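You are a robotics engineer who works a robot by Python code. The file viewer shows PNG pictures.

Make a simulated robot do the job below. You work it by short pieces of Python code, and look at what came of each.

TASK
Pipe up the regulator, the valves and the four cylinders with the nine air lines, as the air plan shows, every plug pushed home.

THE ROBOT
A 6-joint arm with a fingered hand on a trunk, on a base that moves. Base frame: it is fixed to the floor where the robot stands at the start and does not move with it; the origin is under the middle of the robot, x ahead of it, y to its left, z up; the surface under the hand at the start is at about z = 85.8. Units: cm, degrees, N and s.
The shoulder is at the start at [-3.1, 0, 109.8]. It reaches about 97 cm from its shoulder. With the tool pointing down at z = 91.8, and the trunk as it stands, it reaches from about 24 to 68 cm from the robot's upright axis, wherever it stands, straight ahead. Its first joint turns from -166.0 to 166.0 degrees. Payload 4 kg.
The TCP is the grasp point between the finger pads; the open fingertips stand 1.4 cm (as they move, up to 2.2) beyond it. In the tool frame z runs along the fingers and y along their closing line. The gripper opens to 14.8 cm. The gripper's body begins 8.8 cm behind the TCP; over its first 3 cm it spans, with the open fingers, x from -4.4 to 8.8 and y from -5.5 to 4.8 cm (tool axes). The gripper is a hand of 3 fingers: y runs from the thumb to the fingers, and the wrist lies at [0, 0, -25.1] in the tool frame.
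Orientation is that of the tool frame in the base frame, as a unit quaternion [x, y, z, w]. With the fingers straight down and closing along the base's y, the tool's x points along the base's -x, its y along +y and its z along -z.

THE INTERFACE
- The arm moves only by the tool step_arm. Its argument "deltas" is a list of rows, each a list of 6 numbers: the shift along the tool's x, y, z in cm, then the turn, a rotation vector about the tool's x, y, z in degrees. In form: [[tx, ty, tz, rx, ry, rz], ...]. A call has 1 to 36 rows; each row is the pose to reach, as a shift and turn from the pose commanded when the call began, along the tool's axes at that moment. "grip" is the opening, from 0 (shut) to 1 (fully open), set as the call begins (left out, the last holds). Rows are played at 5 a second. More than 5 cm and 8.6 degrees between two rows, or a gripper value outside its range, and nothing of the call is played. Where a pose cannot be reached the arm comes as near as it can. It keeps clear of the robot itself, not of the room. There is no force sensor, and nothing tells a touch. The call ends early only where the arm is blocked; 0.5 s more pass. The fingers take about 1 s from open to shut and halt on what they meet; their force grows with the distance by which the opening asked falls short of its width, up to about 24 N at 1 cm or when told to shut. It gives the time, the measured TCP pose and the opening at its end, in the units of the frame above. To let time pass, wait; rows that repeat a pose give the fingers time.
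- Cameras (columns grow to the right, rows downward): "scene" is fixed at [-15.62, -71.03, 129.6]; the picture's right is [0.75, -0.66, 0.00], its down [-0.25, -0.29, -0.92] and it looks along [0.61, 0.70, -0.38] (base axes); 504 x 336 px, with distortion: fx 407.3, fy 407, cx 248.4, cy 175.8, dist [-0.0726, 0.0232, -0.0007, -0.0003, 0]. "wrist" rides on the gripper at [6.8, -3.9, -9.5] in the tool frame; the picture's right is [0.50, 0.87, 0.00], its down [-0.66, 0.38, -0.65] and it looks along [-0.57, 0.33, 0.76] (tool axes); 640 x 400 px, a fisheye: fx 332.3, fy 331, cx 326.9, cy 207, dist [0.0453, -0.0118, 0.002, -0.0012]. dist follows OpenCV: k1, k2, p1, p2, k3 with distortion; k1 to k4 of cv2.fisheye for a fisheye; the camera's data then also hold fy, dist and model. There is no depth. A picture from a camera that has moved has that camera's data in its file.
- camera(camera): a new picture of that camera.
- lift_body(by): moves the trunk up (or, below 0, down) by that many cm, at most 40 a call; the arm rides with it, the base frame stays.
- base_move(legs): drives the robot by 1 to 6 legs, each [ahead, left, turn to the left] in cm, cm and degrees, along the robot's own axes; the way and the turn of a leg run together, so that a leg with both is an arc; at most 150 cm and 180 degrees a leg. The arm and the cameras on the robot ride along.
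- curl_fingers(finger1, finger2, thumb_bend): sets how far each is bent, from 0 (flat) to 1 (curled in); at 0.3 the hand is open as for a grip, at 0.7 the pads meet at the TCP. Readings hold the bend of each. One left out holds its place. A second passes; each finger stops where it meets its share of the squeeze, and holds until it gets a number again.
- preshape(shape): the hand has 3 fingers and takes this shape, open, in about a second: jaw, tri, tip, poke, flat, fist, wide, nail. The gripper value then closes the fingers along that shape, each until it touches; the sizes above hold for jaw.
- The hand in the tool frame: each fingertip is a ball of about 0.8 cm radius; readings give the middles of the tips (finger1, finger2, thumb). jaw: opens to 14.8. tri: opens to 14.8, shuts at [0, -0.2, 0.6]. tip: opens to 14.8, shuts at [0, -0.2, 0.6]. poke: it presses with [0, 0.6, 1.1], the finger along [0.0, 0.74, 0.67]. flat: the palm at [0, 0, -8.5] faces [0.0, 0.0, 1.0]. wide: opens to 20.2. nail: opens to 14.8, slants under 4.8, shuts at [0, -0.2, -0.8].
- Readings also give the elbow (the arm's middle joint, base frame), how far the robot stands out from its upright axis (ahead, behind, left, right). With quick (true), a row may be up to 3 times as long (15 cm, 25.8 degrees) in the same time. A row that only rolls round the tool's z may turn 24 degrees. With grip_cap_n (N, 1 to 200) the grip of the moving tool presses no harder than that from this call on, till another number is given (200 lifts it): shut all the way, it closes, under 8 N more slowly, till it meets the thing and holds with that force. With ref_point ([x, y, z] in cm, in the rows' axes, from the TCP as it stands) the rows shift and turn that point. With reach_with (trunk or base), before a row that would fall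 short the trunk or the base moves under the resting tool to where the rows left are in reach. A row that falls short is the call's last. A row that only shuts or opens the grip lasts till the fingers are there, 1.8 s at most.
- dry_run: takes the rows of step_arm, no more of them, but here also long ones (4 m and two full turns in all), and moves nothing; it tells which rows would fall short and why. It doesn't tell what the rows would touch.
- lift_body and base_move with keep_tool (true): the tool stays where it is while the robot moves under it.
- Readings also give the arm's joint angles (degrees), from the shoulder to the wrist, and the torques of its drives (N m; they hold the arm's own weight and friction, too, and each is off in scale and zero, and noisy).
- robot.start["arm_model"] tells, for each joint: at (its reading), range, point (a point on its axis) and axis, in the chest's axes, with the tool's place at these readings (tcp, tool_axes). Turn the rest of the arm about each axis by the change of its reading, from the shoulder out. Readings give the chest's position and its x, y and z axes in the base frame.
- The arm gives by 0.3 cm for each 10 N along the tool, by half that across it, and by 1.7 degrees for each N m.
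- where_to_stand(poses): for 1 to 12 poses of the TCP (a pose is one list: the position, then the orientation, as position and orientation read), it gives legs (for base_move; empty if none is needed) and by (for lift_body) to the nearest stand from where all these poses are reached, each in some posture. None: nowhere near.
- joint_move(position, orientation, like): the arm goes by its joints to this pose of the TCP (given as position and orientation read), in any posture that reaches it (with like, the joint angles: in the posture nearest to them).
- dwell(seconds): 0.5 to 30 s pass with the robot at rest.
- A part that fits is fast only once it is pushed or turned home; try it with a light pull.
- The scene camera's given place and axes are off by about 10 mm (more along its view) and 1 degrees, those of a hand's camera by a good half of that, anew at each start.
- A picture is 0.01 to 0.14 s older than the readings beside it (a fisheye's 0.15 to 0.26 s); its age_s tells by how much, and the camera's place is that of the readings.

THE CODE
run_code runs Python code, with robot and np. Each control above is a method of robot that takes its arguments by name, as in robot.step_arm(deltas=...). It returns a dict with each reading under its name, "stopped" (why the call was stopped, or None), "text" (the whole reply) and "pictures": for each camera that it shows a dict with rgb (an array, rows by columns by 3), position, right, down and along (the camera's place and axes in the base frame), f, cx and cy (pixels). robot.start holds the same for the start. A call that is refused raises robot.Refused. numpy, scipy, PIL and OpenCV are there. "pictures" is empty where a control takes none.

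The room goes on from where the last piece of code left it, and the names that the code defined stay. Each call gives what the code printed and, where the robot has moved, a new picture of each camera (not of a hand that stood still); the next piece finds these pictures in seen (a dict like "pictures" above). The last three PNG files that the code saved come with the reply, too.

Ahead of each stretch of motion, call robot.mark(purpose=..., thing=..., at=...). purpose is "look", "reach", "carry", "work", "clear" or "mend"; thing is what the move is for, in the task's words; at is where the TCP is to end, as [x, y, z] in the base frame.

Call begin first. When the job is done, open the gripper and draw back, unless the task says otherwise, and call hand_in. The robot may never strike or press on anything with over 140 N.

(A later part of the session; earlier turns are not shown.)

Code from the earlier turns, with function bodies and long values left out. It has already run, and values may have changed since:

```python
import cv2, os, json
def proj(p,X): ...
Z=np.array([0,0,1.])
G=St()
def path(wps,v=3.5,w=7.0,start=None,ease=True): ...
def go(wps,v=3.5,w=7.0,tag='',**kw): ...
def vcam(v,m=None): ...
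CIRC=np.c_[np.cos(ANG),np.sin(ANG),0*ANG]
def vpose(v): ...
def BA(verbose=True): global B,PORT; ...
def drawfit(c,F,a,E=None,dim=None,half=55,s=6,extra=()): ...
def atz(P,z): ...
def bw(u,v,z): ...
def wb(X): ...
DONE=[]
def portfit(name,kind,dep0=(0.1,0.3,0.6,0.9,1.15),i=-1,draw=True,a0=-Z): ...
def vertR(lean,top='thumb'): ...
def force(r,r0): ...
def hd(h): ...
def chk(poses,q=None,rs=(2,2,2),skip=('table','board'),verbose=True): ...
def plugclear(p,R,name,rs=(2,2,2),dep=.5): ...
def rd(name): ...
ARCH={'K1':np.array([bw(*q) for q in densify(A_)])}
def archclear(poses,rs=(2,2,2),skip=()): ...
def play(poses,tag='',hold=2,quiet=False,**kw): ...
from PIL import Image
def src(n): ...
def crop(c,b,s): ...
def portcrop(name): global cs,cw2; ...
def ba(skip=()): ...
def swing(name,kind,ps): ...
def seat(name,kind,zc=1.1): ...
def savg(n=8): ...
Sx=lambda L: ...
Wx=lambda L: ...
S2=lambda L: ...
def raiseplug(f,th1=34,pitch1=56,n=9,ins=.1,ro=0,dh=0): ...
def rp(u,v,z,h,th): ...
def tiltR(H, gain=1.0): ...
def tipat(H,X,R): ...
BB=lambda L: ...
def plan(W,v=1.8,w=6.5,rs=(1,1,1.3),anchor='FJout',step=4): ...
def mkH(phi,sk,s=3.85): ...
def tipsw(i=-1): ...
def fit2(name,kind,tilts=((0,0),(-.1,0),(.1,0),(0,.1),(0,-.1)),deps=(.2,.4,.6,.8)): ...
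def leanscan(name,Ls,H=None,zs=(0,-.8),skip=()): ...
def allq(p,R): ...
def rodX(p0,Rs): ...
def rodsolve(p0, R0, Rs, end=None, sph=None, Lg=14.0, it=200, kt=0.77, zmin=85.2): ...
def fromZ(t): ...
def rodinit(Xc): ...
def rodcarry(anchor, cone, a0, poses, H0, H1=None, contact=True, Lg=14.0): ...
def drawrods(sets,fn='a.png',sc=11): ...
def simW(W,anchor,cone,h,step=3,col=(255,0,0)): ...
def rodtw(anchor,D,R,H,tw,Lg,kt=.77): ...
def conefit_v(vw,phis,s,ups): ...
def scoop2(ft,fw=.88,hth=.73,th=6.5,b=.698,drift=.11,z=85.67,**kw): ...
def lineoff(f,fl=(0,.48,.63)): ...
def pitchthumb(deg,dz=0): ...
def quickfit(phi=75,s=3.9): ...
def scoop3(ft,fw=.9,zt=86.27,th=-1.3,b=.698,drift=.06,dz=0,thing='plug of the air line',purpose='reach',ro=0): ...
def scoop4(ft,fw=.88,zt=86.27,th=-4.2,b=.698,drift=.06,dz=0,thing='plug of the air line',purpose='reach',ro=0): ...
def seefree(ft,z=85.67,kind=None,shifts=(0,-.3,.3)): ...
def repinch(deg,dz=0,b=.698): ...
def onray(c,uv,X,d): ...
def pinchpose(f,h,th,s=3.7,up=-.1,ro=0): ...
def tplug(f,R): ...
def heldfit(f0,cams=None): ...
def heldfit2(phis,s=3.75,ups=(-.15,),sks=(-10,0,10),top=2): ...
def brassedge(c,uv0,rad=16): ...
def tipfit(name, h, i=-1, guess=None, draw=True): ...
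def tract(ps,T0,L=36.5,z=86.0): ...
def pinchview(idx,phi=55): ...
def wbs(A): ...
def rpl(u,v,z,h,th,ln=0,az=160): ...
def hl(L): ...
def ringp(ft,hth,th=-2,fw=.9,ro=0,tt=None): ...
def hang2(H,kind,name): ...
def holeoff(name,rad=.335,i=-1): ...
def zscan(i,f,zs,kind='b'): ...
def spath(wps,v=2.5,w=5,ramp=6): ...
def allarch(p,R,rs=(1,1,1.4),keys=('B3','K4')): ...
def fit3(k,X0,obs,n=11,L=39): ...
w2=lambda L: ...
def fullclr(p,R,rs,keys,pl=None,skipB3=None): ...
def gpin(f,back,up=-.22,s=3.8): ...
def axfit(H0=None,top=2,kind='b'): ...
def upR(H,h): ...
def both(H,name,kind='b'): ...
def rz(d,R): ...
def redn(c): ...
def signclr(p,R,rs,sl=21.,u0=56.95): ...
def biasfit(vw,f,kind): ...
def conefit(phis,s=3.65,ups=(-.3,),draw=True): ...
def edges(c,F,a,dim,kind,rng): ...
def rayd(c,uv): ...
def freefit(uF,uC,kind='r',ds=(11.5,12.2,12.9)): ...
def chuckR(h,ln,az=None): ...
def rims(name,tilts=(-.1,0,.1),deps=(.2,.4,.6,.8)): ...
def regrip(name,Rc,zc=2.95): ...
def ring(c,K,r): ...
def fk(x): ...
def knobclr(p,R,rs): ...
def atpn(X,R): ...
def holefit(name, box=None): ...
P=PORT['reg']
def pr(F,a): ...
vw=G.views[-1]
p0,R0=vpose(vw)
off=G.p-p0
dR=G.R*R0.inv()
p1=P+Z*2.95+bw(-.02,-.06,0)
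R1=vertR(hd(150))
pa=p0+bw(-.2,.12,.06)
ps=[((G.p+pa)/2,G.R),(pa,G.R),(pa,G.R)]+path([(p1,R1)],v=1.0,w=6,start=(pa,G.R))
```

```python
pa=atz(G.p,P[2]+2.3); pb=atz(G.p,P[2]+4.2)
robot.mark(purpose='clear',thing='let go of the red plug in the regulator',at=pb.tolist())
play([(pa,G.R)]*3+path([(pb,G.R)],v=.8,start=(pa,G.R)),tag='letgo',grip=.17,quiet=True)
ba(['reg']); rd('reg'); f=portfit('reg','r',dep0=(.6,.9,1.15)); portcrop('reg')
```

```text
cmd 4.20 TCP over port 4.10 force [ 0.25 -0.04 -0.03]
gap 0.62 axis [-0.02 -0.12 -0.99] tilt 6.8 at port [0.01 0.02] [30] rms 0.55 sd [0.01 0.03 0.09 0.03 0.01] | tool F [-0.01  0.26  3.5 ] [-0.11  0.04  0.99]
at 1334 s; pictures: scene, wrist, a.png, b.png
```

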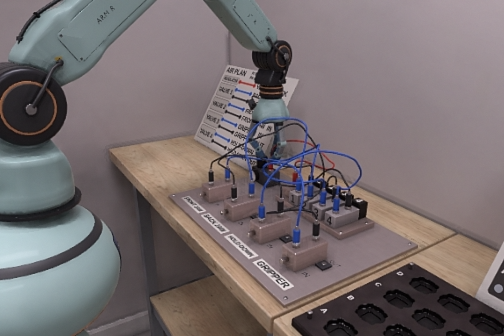

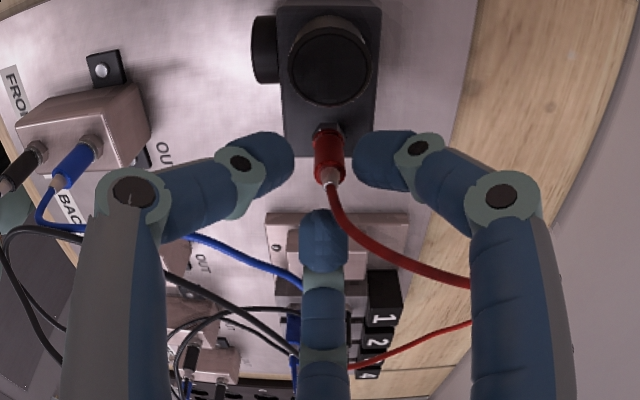

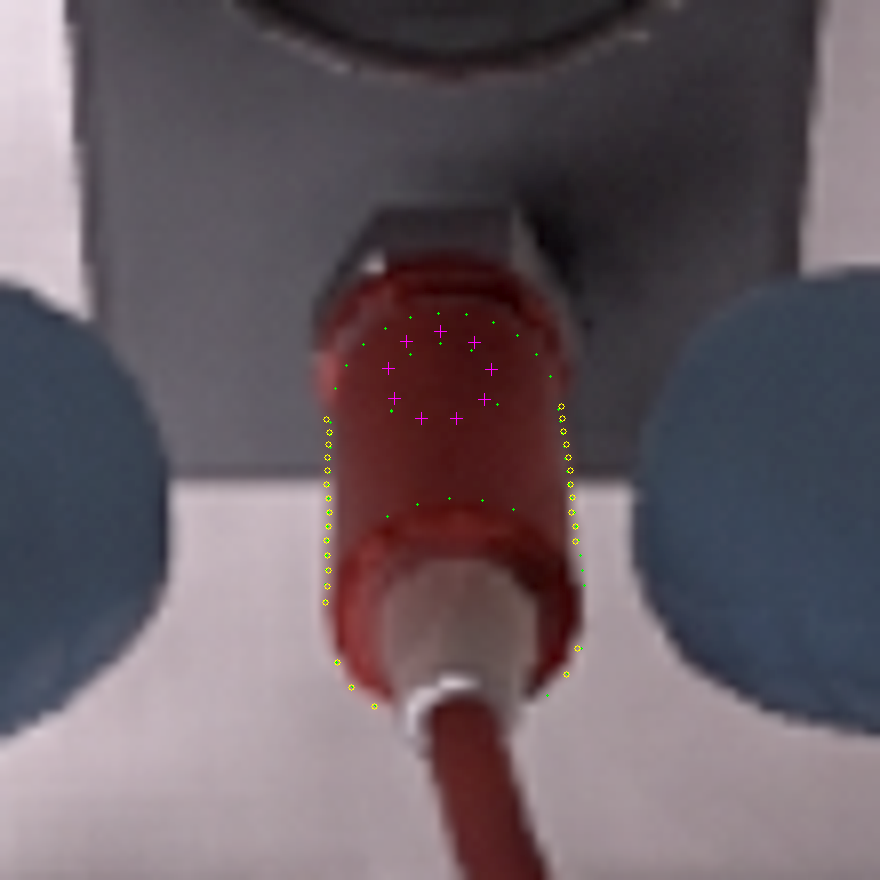

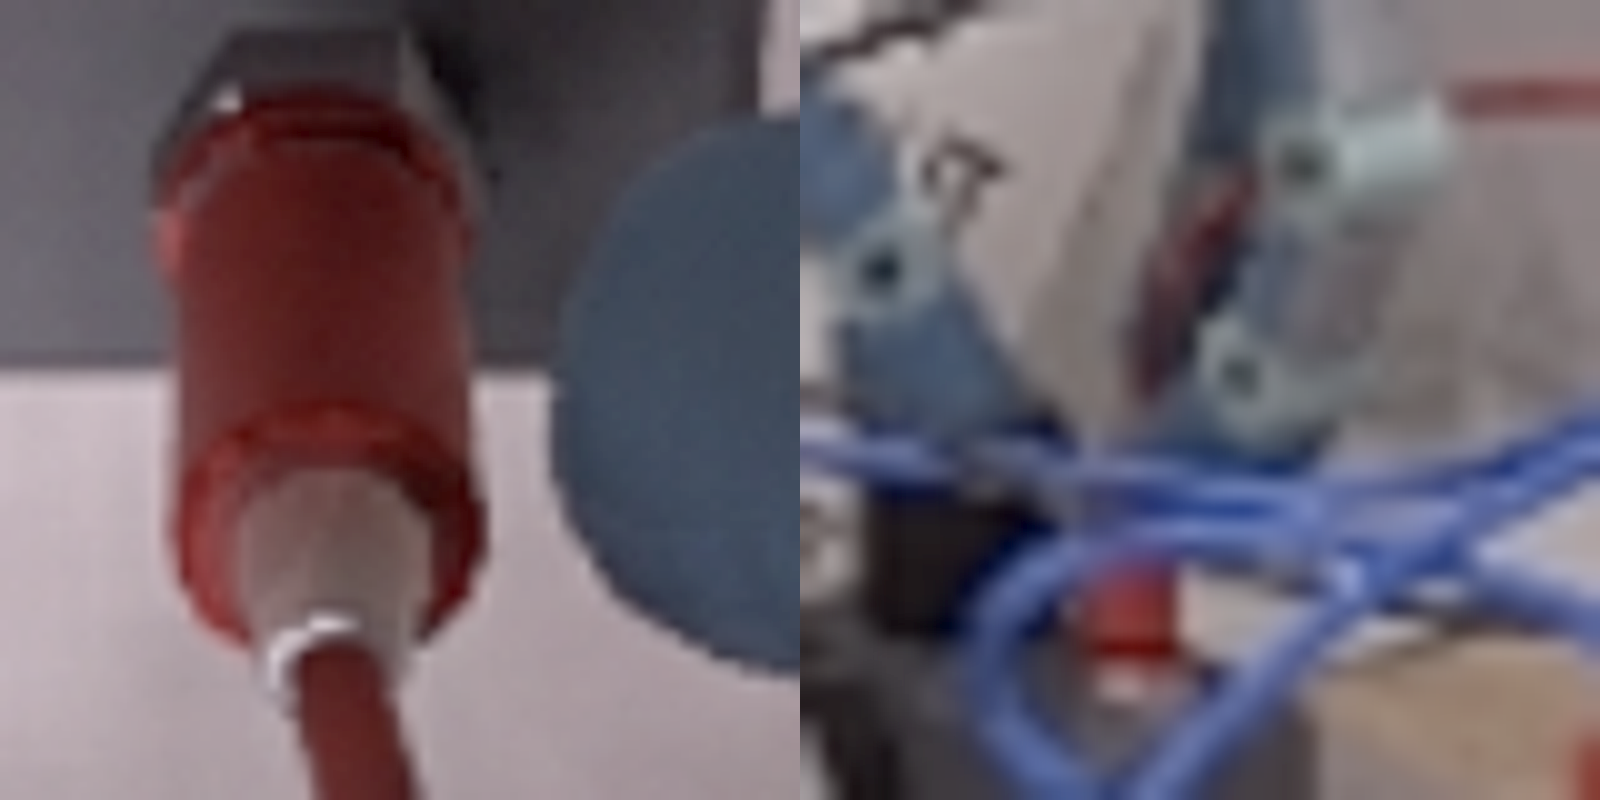

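```python
c=vcam(G.views[-1]); cs=savg(16)
Image.fromarray(np.hstack([drawfit(c,P+Z*g,-Z,[],None,40,8) for g in (0.02,.55)])).save('a.png')
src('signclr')
Rv=G.R
Rend=vertR(hd(150))
wps=[(atz(G.p,P[2]+5.3),Rv),(P+hd(150)*2.5+Z*7.5,Rv),(P+hd(150)*7+Z*13,Rv),(P+hd(165)*13+Z*22,Rv)]
ps=path(wps,v=2.2)
print([wb(w[0]) for w in wps]); print(archclear(ps)); chk(ps,skip=('table','board','knob'))
print(ARCH.keys())
for k,Xa in ARCH.items(): print(k,np.round(np.array([wb(x) for x in Xa[::max(1,len(Xa)//10)]]),1).tolist())
```

```text
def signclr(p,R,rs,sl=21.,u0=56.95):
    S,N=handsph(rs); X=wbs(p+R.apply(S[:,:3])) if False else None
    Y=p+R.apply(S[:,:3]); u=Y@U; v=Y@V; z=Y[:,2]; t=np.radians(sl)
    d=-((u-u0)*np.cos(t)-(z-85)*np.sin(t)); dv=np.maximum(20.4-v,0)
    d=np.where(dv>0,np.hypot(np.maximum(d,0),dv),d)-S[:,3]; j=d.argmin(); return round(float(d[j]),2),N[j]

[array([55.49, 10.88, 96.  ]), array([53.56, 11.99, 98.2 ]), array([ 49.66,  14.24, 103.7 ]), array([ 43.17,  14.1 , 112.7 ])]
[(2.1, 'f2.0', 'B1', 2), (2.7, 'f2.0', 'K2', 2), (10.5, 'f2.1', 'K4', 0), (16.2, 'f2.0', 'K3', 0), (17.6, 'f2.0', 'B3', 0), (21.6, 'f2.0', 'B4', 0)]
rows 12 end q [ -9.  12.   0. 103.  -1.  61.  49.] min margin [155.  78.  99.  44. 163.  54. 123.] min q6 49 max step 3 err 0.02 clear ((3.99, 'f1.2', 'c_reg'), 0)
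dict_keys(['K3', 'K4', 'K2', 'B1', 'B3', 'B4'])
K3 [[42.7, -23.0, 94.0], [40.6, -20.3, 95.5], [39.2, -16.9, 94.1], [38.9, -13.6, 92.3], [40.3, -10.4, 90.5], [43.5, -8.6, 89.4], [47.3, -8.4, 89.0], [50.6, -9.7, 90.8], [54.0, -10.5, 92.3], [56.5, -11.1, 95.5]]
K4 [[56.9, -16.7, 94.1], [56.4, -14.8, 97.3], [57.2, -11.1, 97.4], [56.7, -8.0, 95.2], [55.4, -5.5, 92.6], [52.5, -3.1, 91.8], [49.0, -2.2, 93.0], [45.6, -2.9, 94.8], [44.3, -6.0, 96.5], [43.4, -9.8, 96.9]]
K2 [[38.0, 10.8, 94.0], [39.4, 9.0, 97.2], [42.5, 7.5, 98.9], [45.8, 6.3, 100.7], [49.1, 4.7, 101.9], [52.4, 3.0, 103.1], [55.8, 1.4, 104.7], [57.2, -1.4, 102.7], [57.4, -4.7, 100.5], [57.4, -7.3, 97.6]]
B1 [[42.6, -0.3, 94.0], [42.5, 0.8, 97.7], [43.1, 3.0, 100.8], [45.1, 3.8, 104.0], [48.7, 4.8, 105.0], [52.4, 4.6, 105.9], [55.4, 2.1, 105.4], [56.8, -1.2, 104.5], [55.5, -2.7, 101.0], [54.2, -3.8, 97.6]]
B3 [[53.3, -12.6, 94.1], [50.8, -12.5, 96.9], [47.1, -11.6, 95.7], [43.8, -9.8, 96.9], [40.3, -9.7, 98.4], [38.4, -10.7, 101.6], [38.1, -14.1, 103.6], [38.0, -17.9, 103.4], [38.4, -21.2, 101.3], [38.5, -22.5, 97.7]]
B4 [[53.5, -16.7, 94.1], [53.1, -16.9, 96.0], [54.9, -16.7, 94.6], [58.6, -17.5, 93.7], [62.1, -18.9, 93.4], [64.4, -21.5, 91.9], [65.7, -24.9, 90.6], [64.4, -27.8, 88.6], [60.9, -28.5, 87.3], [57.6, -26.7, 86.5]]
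at 1334 s; pictures: a.png
```

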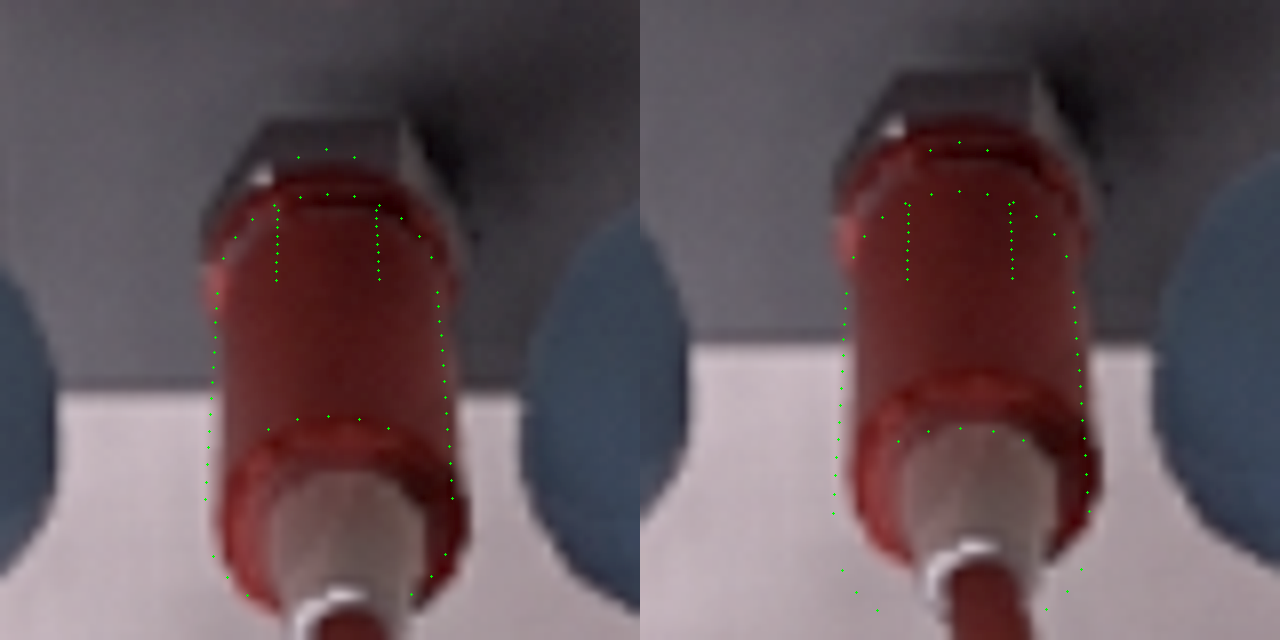

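```python
DONE.append('reg') if isinstance(DONE,list) else print(type(DONE))
robot.mark(purpose='clear',thing='draw back from the regulator',at=wps[-1][0].tolist())
rfree=G.r
go(wps[:3],v=2.0,tag='leave',hold=0,quiet=True); print(force(G.r,rfree))
go(wps[3:],v=3.0,tag='clear',grip=1.0)
```

```text
[-0.34 -0.33  3.52]
t 1337.1 pos [45.23, 6.86, 112.56] err [ 0.32  0.12 -0.14] rot err [0.1  0.05 0.12] gap 14.68 stopped None
  tips [[7.1, 4.05, 0.58], [-7.05, 4.09, 0.63], [-0.06, -8.15, 0.65]] bend [0.3, 0.3, 0.31] 
  q [-8.8, 12.4, 0.0, 102.9, -0.6, 60.5, 48.5] tau [0.25, -14.49, -0.17, -7.34, 0.03, 0.03, -0.03]
at 1337 s; pictures: scene, wrist
```

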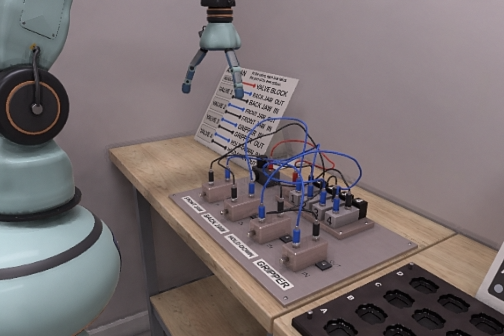

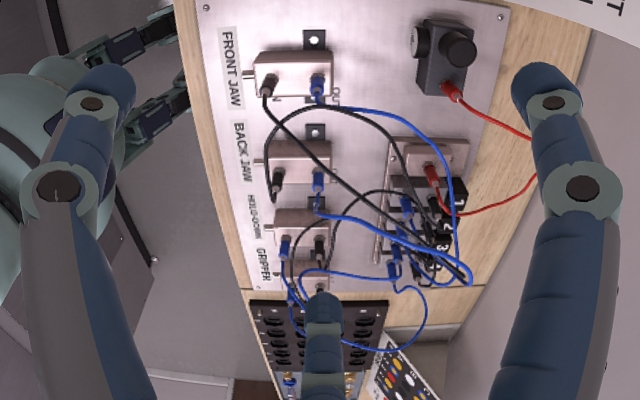

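```python
cs=savg(32)
def wavg(n=12):
    ims=[robot.camera(camera='wrist')['pictures']['wrist']['rgb'].astype(float) for _ in range(n)]
    c=dict(vcam(G.views[-1])); c['rgb']=np.clip(np.mean(ims,0),0,255).astype(np.uint8); return c
cwf=wavg()
Image.fromarray(crop(cs,(190,105,380,275),8)).save('a.png')
Image.fromarray(crop(cwf,(230,10,540,360),4)).save('b.png')
print(list(PORT.keys()),DONE)
tiles=[]
for k in PORT:
    u=proj(cs,PORT[k]).round().astype(int); x0,y0=u[0]-9,u[1]-19
    im=np.ascontiguousarray(crop(cs,(x0,y0,x0+18,y0+26),12))
    for h,col in ((0,(255,0,255)),(2.32,(0,255,0))):
        for j in range(0,36,3):
            q=(proj(cs,PORT[k]+Z*h+CIRC[j]*.63)-[x0,y0]+.5)*12; cv2.circle(im,(int(q[0]),int(q[1])),1,col,-1)
    cv2.putText(im,k,(3,16),0,.6,(255,255,0),2); tiles.append(im)
while len(tiles)%6: tiles.append(np.zeros_like(tiles[0]))
Image.fromarray(np.vstack([np.hstack(tiles[i:i+6]) for i in range(0,len(tiles),6)])).save('c.png')
```

```text
['FJin', 'FJout', 'BJin', 'BJout', 'HDin', 'HDout', 'GRin', 'GRout', 'v1b', 'v1k', 'v2b', 'v2k', 'v3b', 'v3k', 'v4b', 'v4k', 'reg', 'vb', 'corner', 'screw', 'b1tip', 'b2tip', 'k1tip'] ['BJin', 'v1k', 'GRout', 'v3k', 'v4k', 'HDout', 'FJin', 'v2k', 'BJout', 'v1b', 'FJout', 'v2b', 'GRin', 'v4b', 'v3b', 'HDin', 'vb', 'reg']
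at 1337 s; pictures: a.png, b.png, c.png
```

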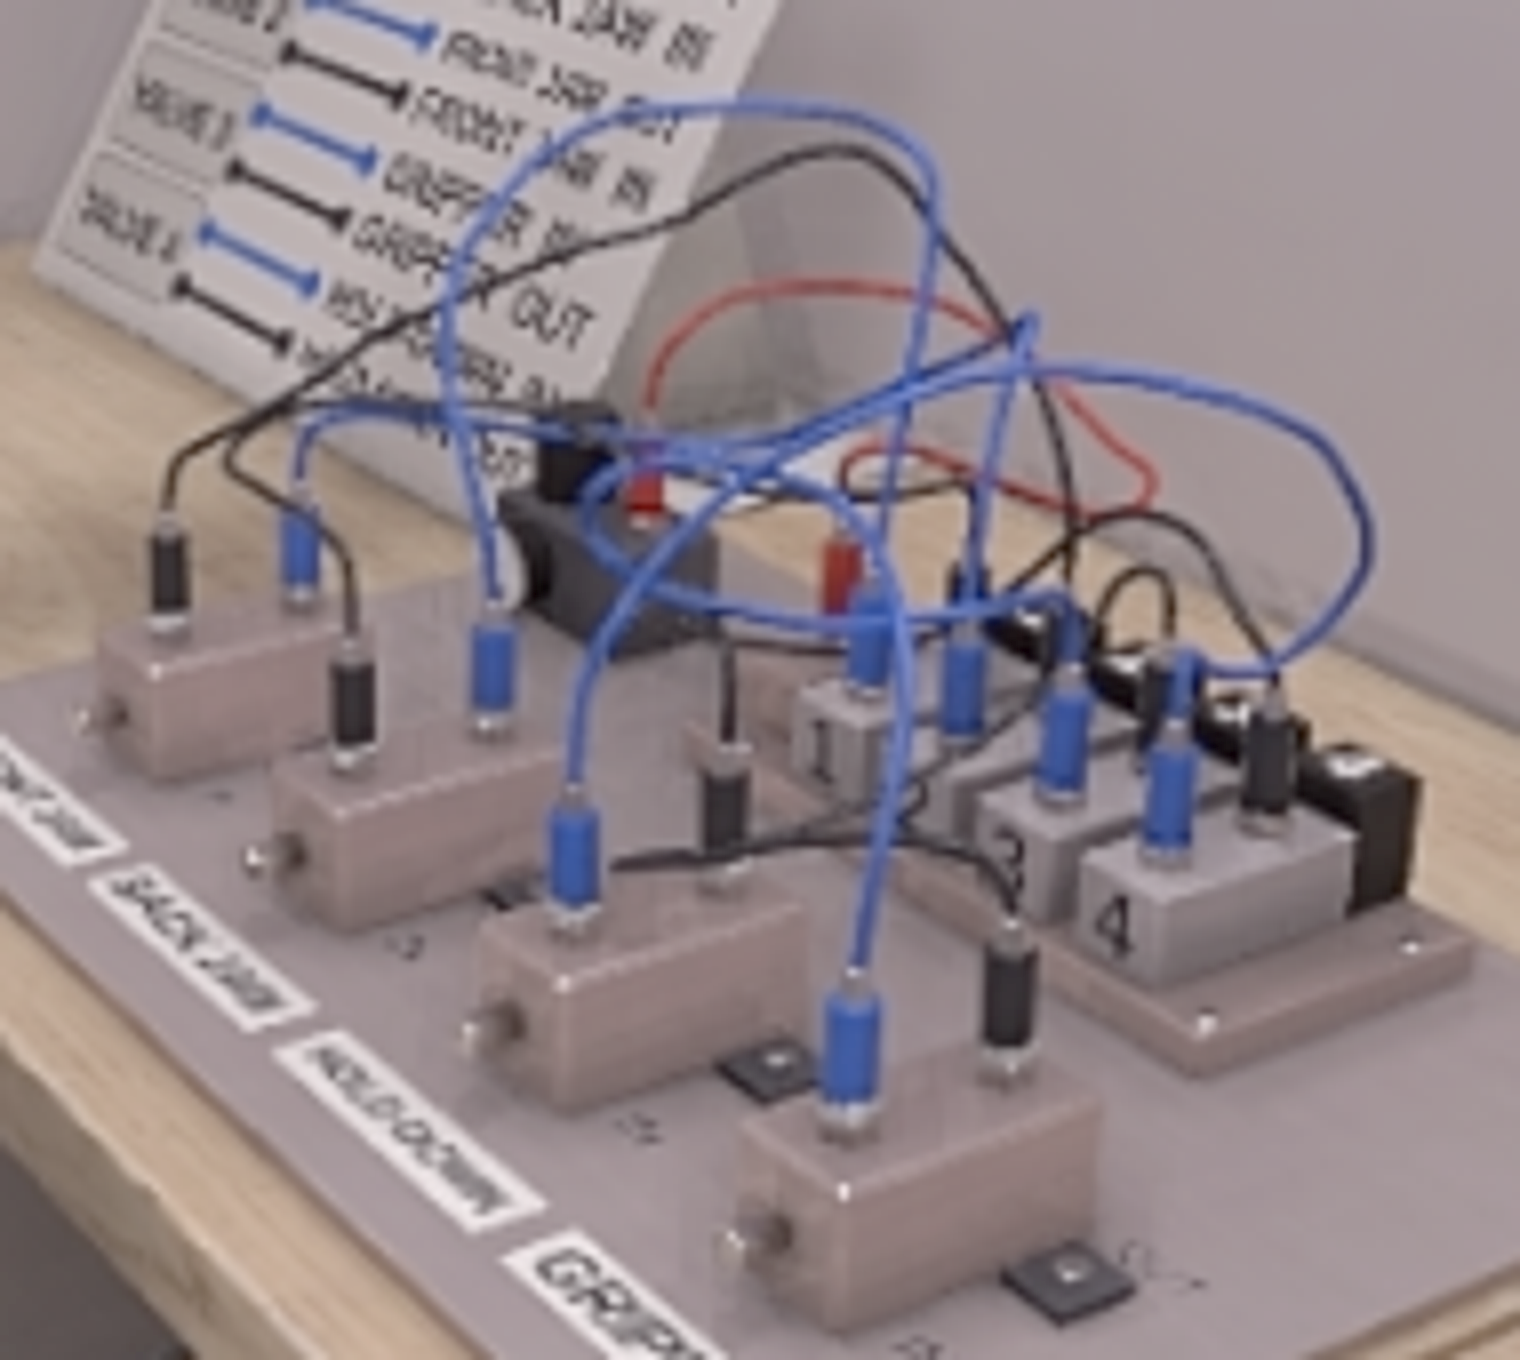

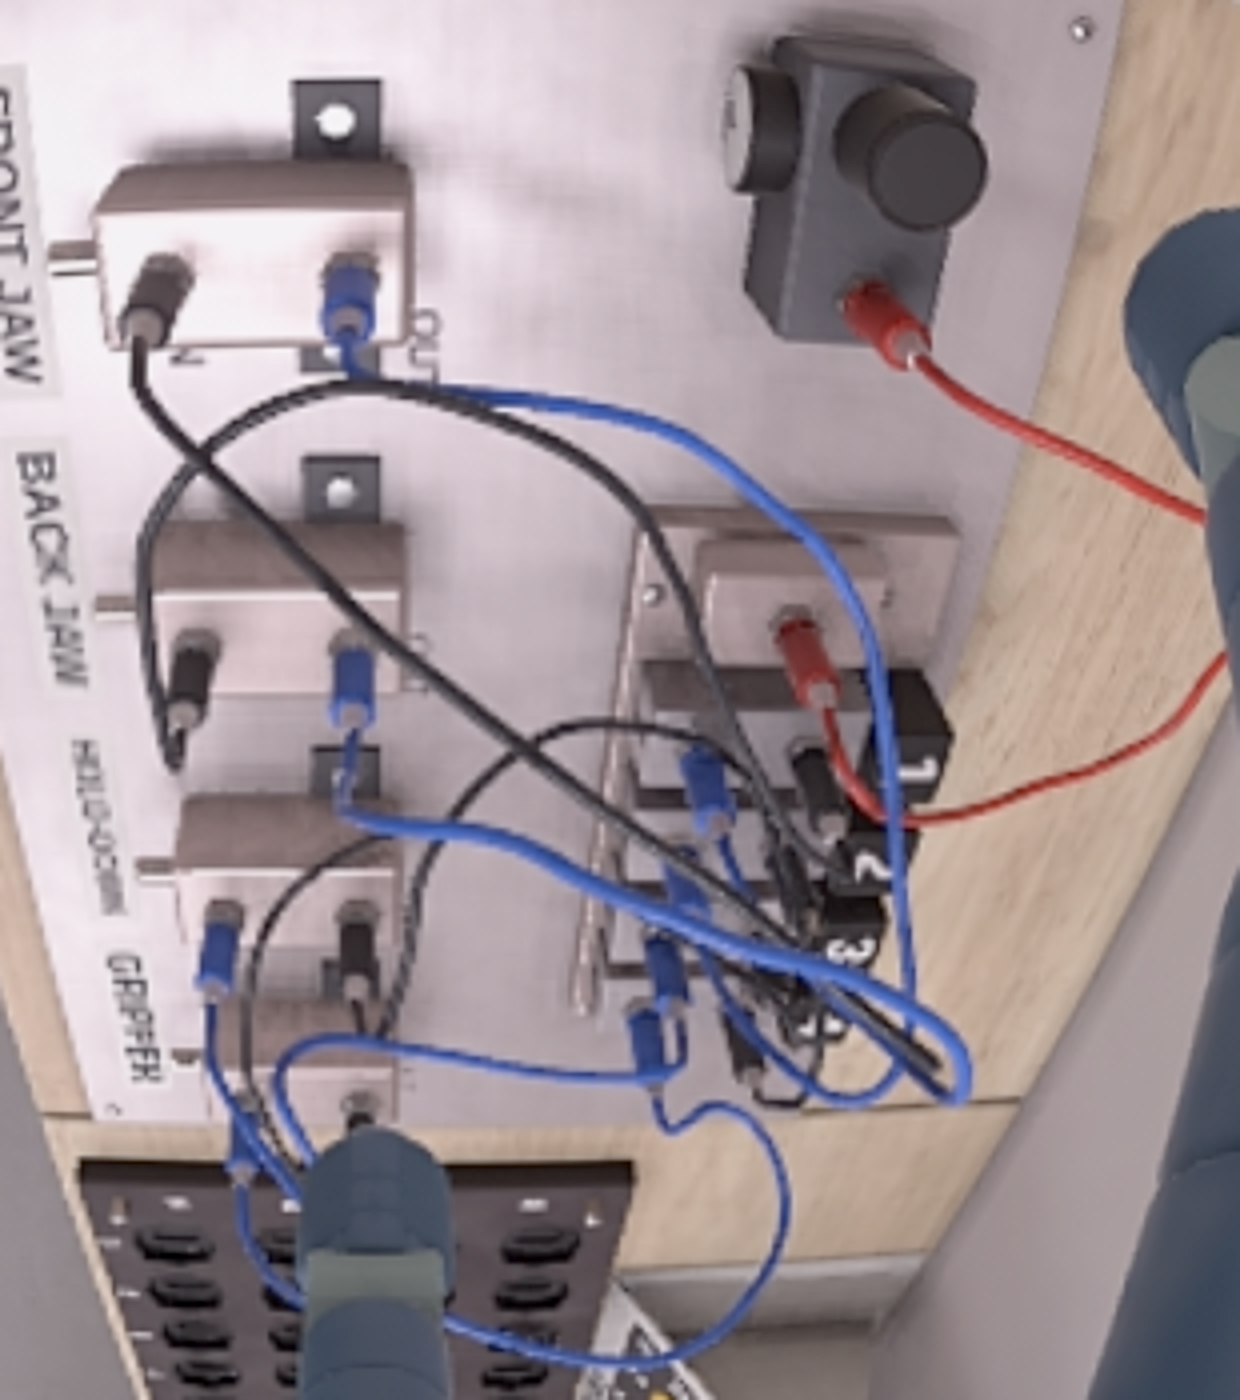

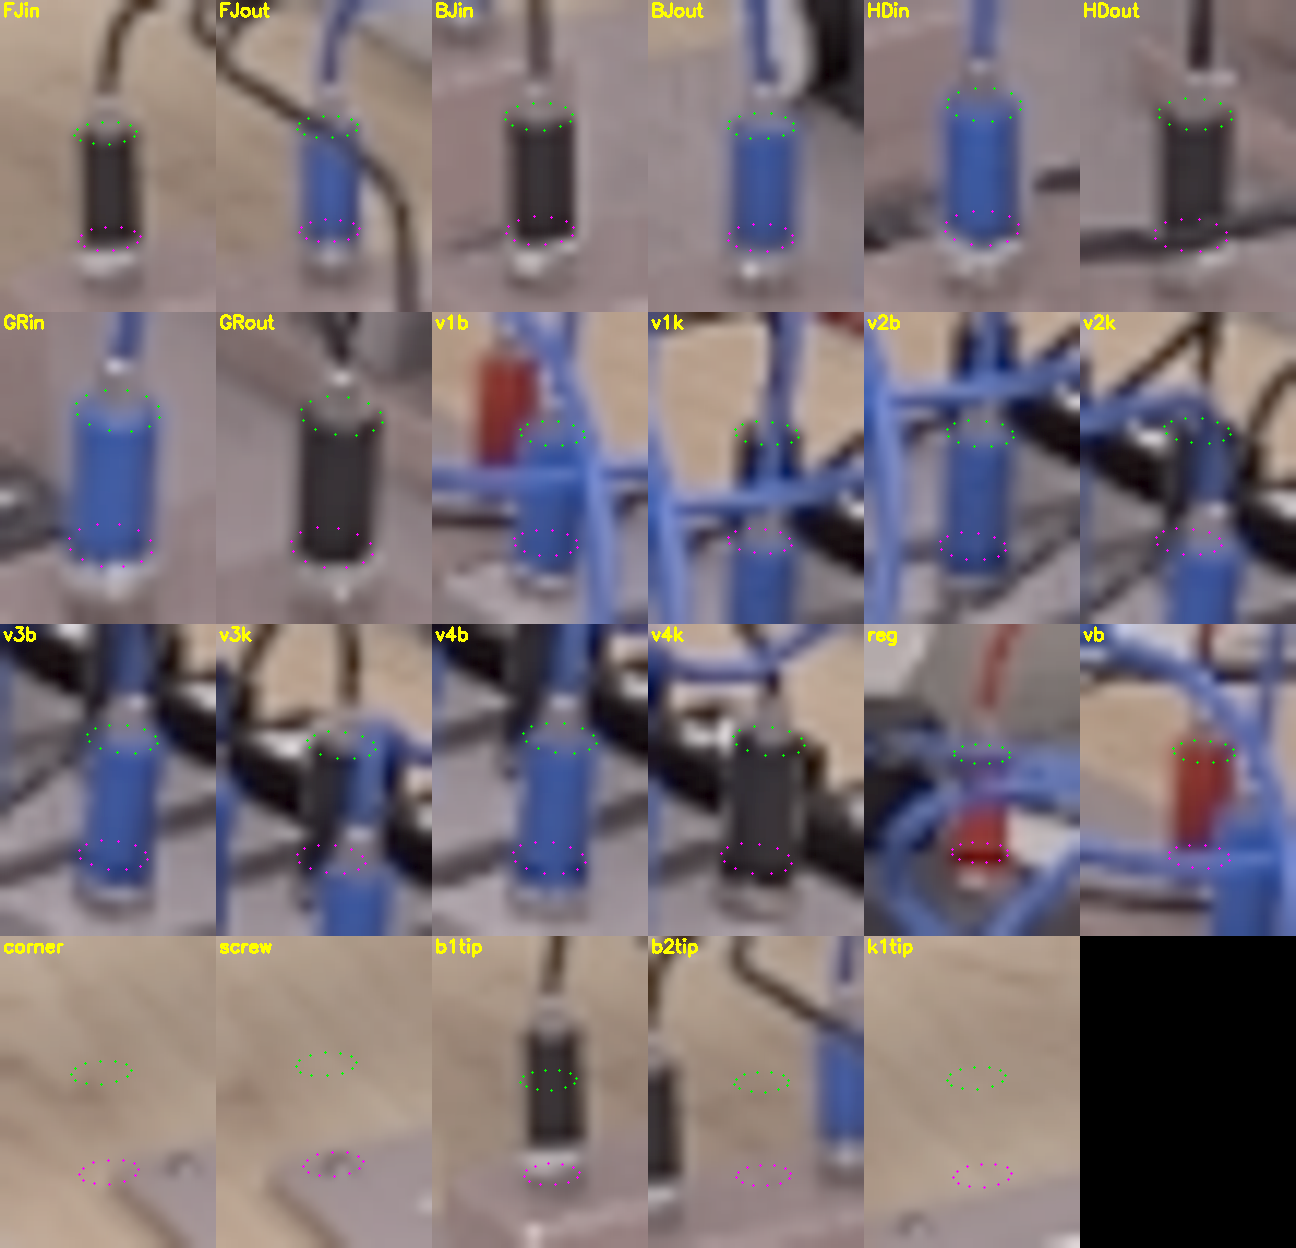

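```python
Image.fromarray(crop(cs,(190,58,305,175),12)).save('a.png')
tiles=[]
for k in ['vb','v1b','v1k','v2b','v2k','v3b','v3k','v4b','v4k','reg']:
    u=proj(cwf,PORT[k]+Z*1.1).round().astype(int); x0,y0=u[0]-15,u[1]-17
    im=np.ascontiguousarray(crop(cwf,(x0,y0,x0+30,y0+34),10)); im=np.ascontiguousarray((255*(im/255.)**.7).astype(np.uint8))
    for h,col in ((0,(255,0,255)),(2.32,(0,255,0))):
        for j in range(0,36,3):
            q=(proj(cwf,PORT[k]+Z*h+CIRC[j]*.63)-[x0,y0]+.5)*10; cv2.circle(im,(int(q[0]),int(q[1])),1,col,-1)
    cv2.putText(im,k,(3,16),0,.6,(255,255,0),2); tiles.append(im)
Image.fromarray(np.vstack([np.hstack(tiles[i:i+5]) for i in range(0,10,5)])).save('b.png')
s0=robot.start['pictures']['scene']['rgb']
Image.fromarray(cv2.resize(np.vstack([s0,cs['rgb'].astype(np.uint8)]),None,fx=2.2,fy=2.2,interpolation=cv2.INTER_CUBIC)).save('c.png')
```

```text
at 1337 s; pictures: a.png, b.png, c.png
```

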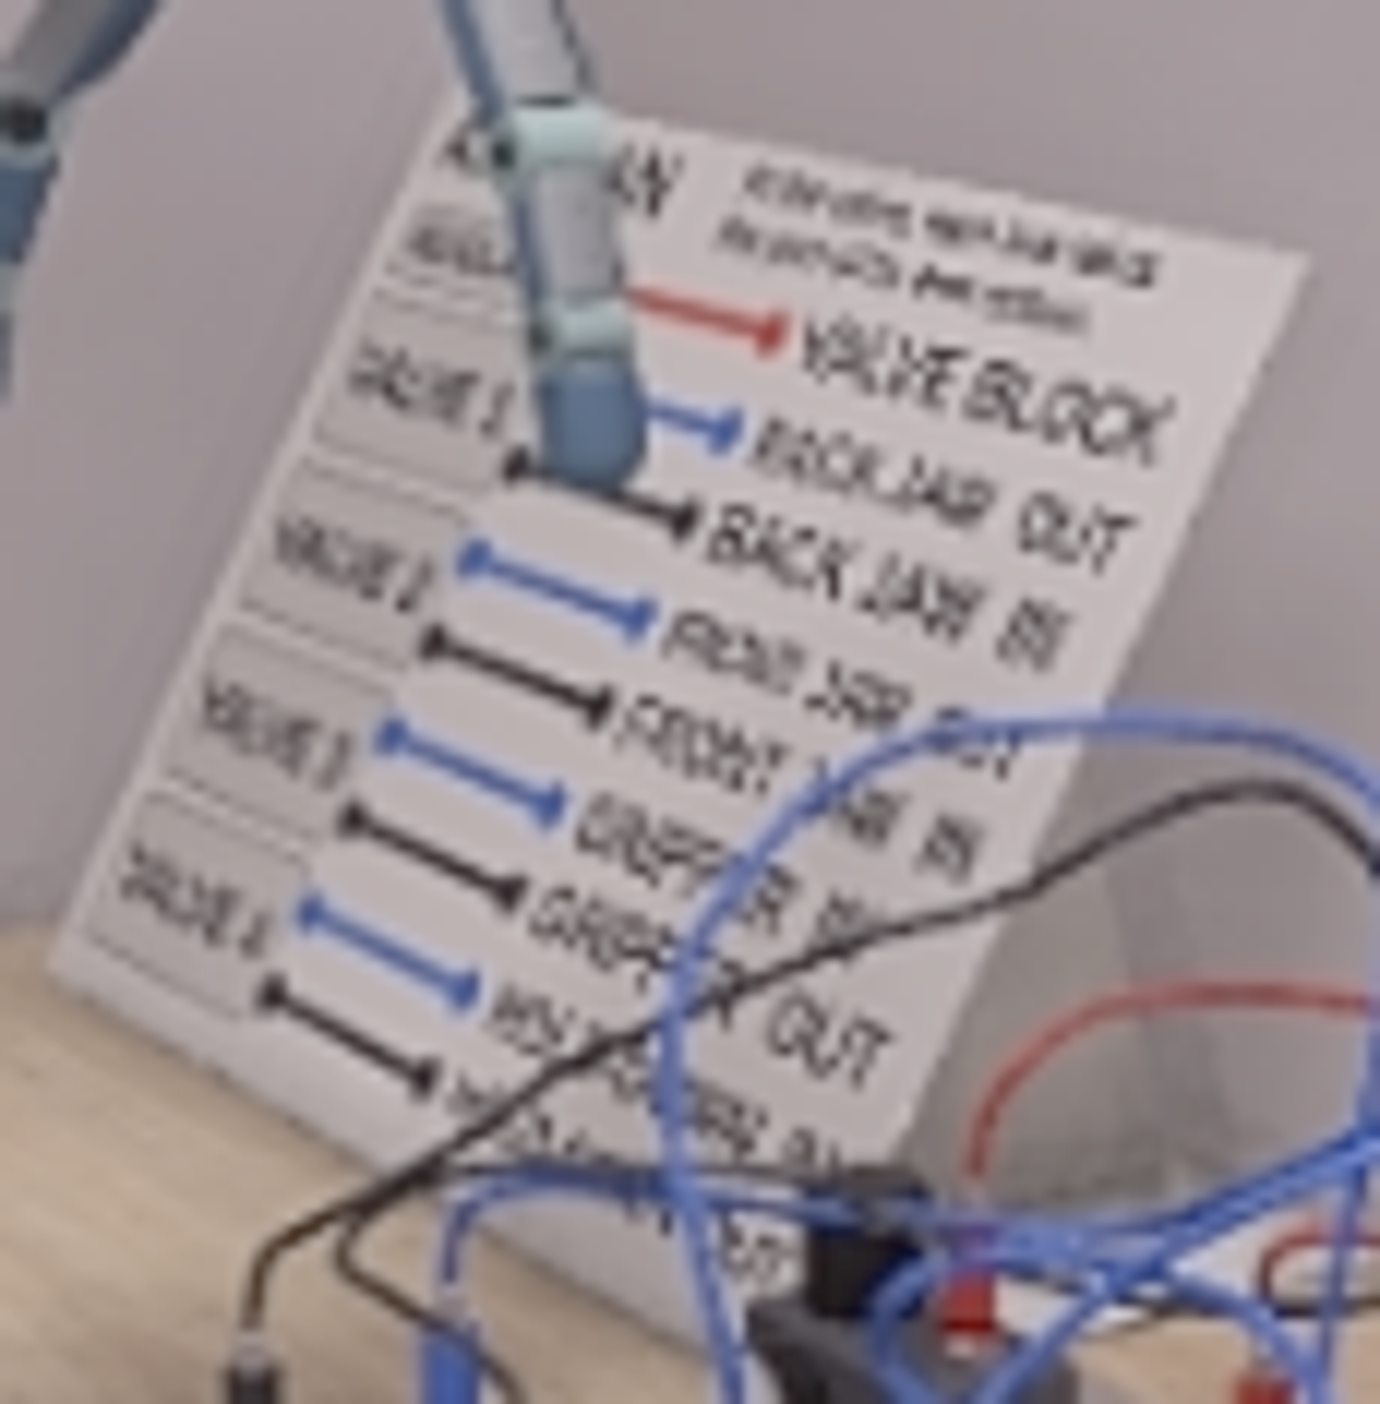

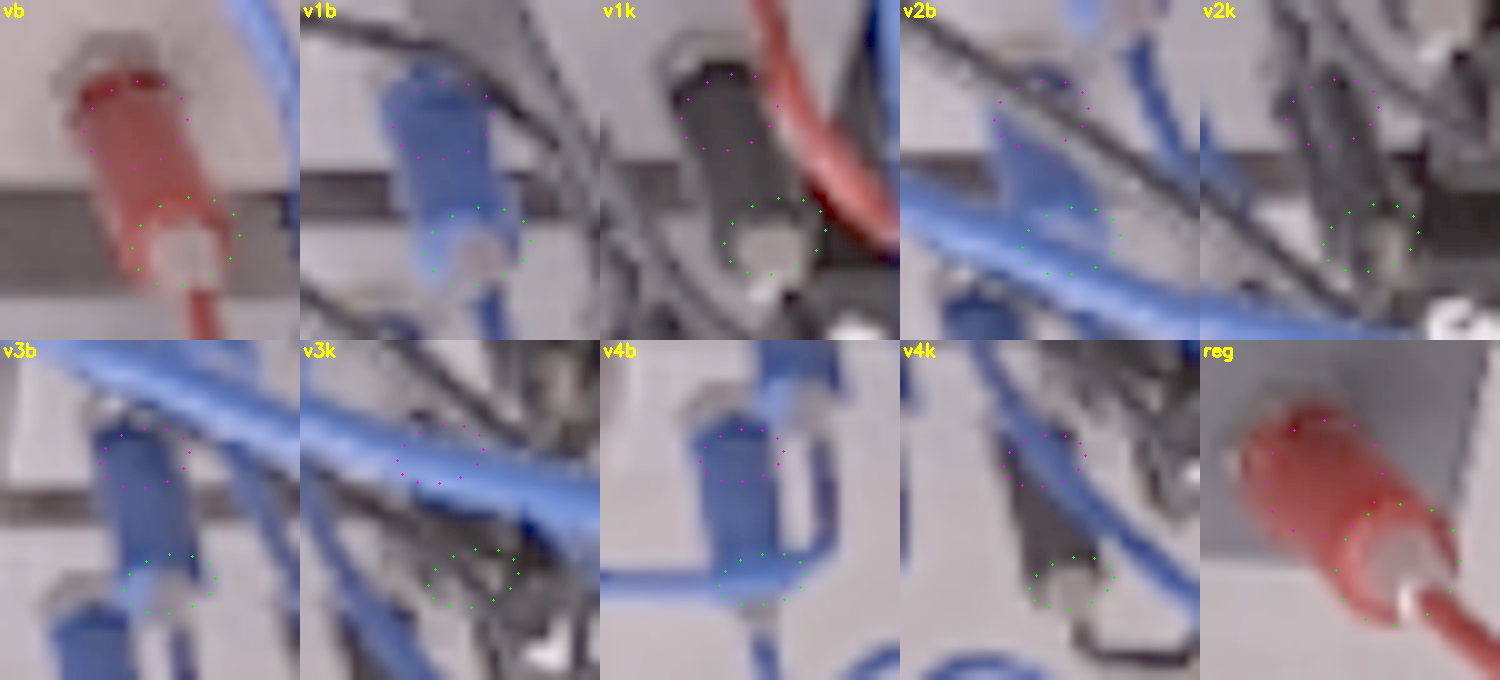

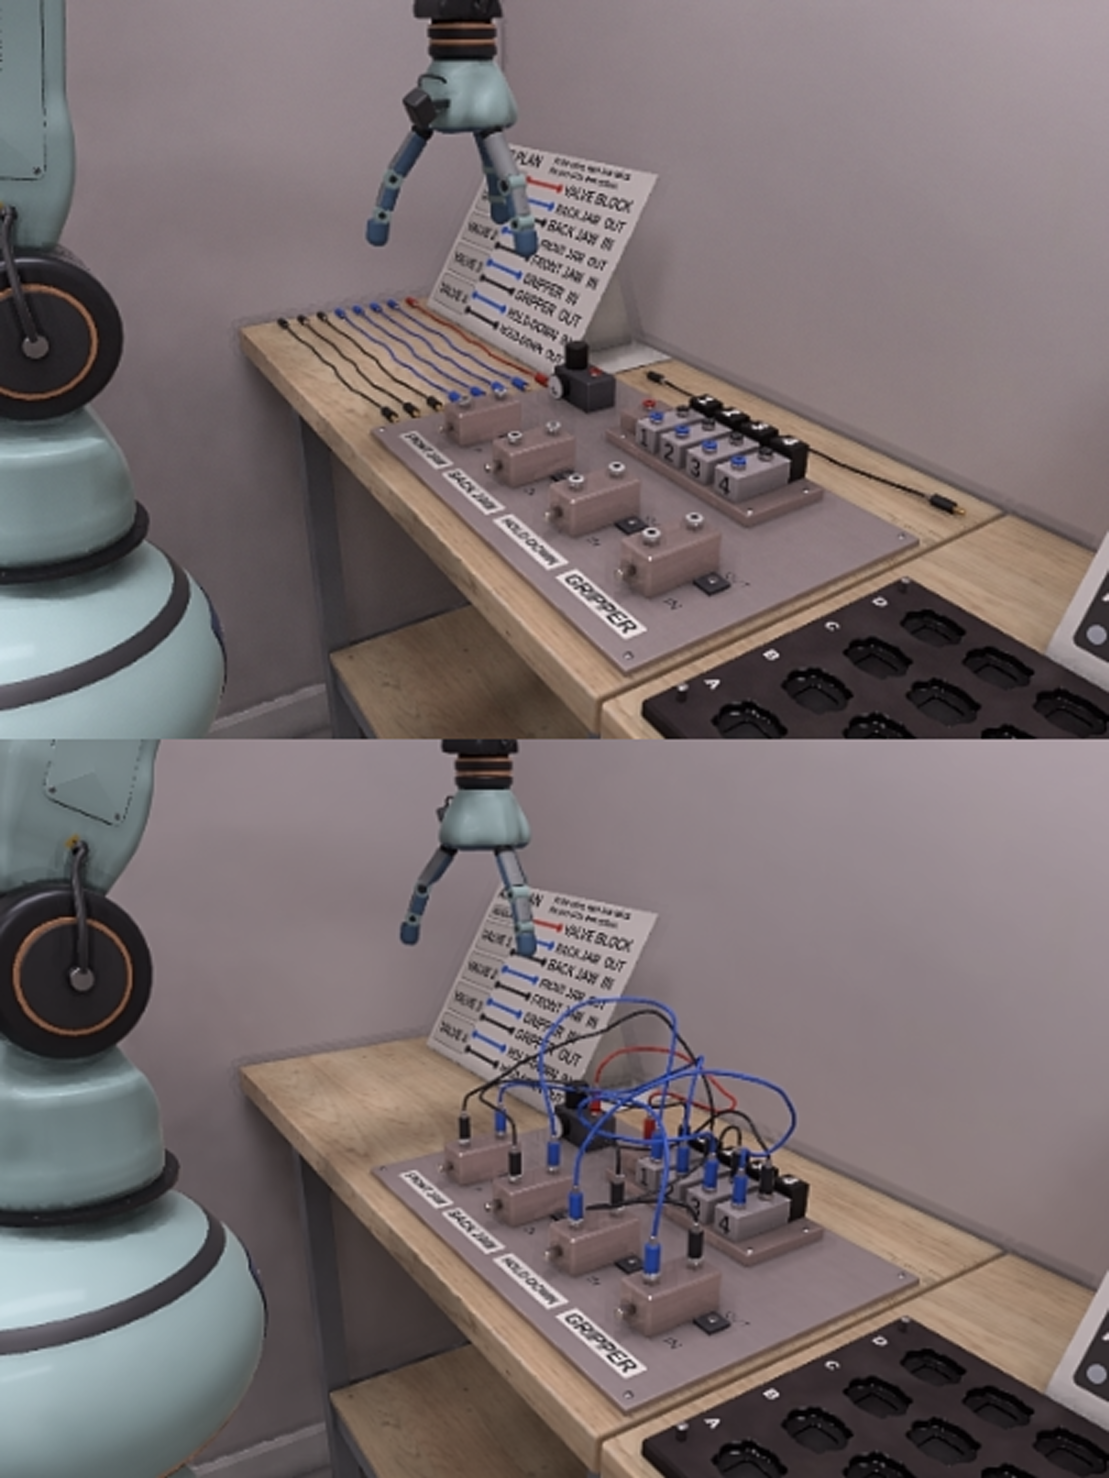

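Request:
hand_in()

```text
Handed in.
```

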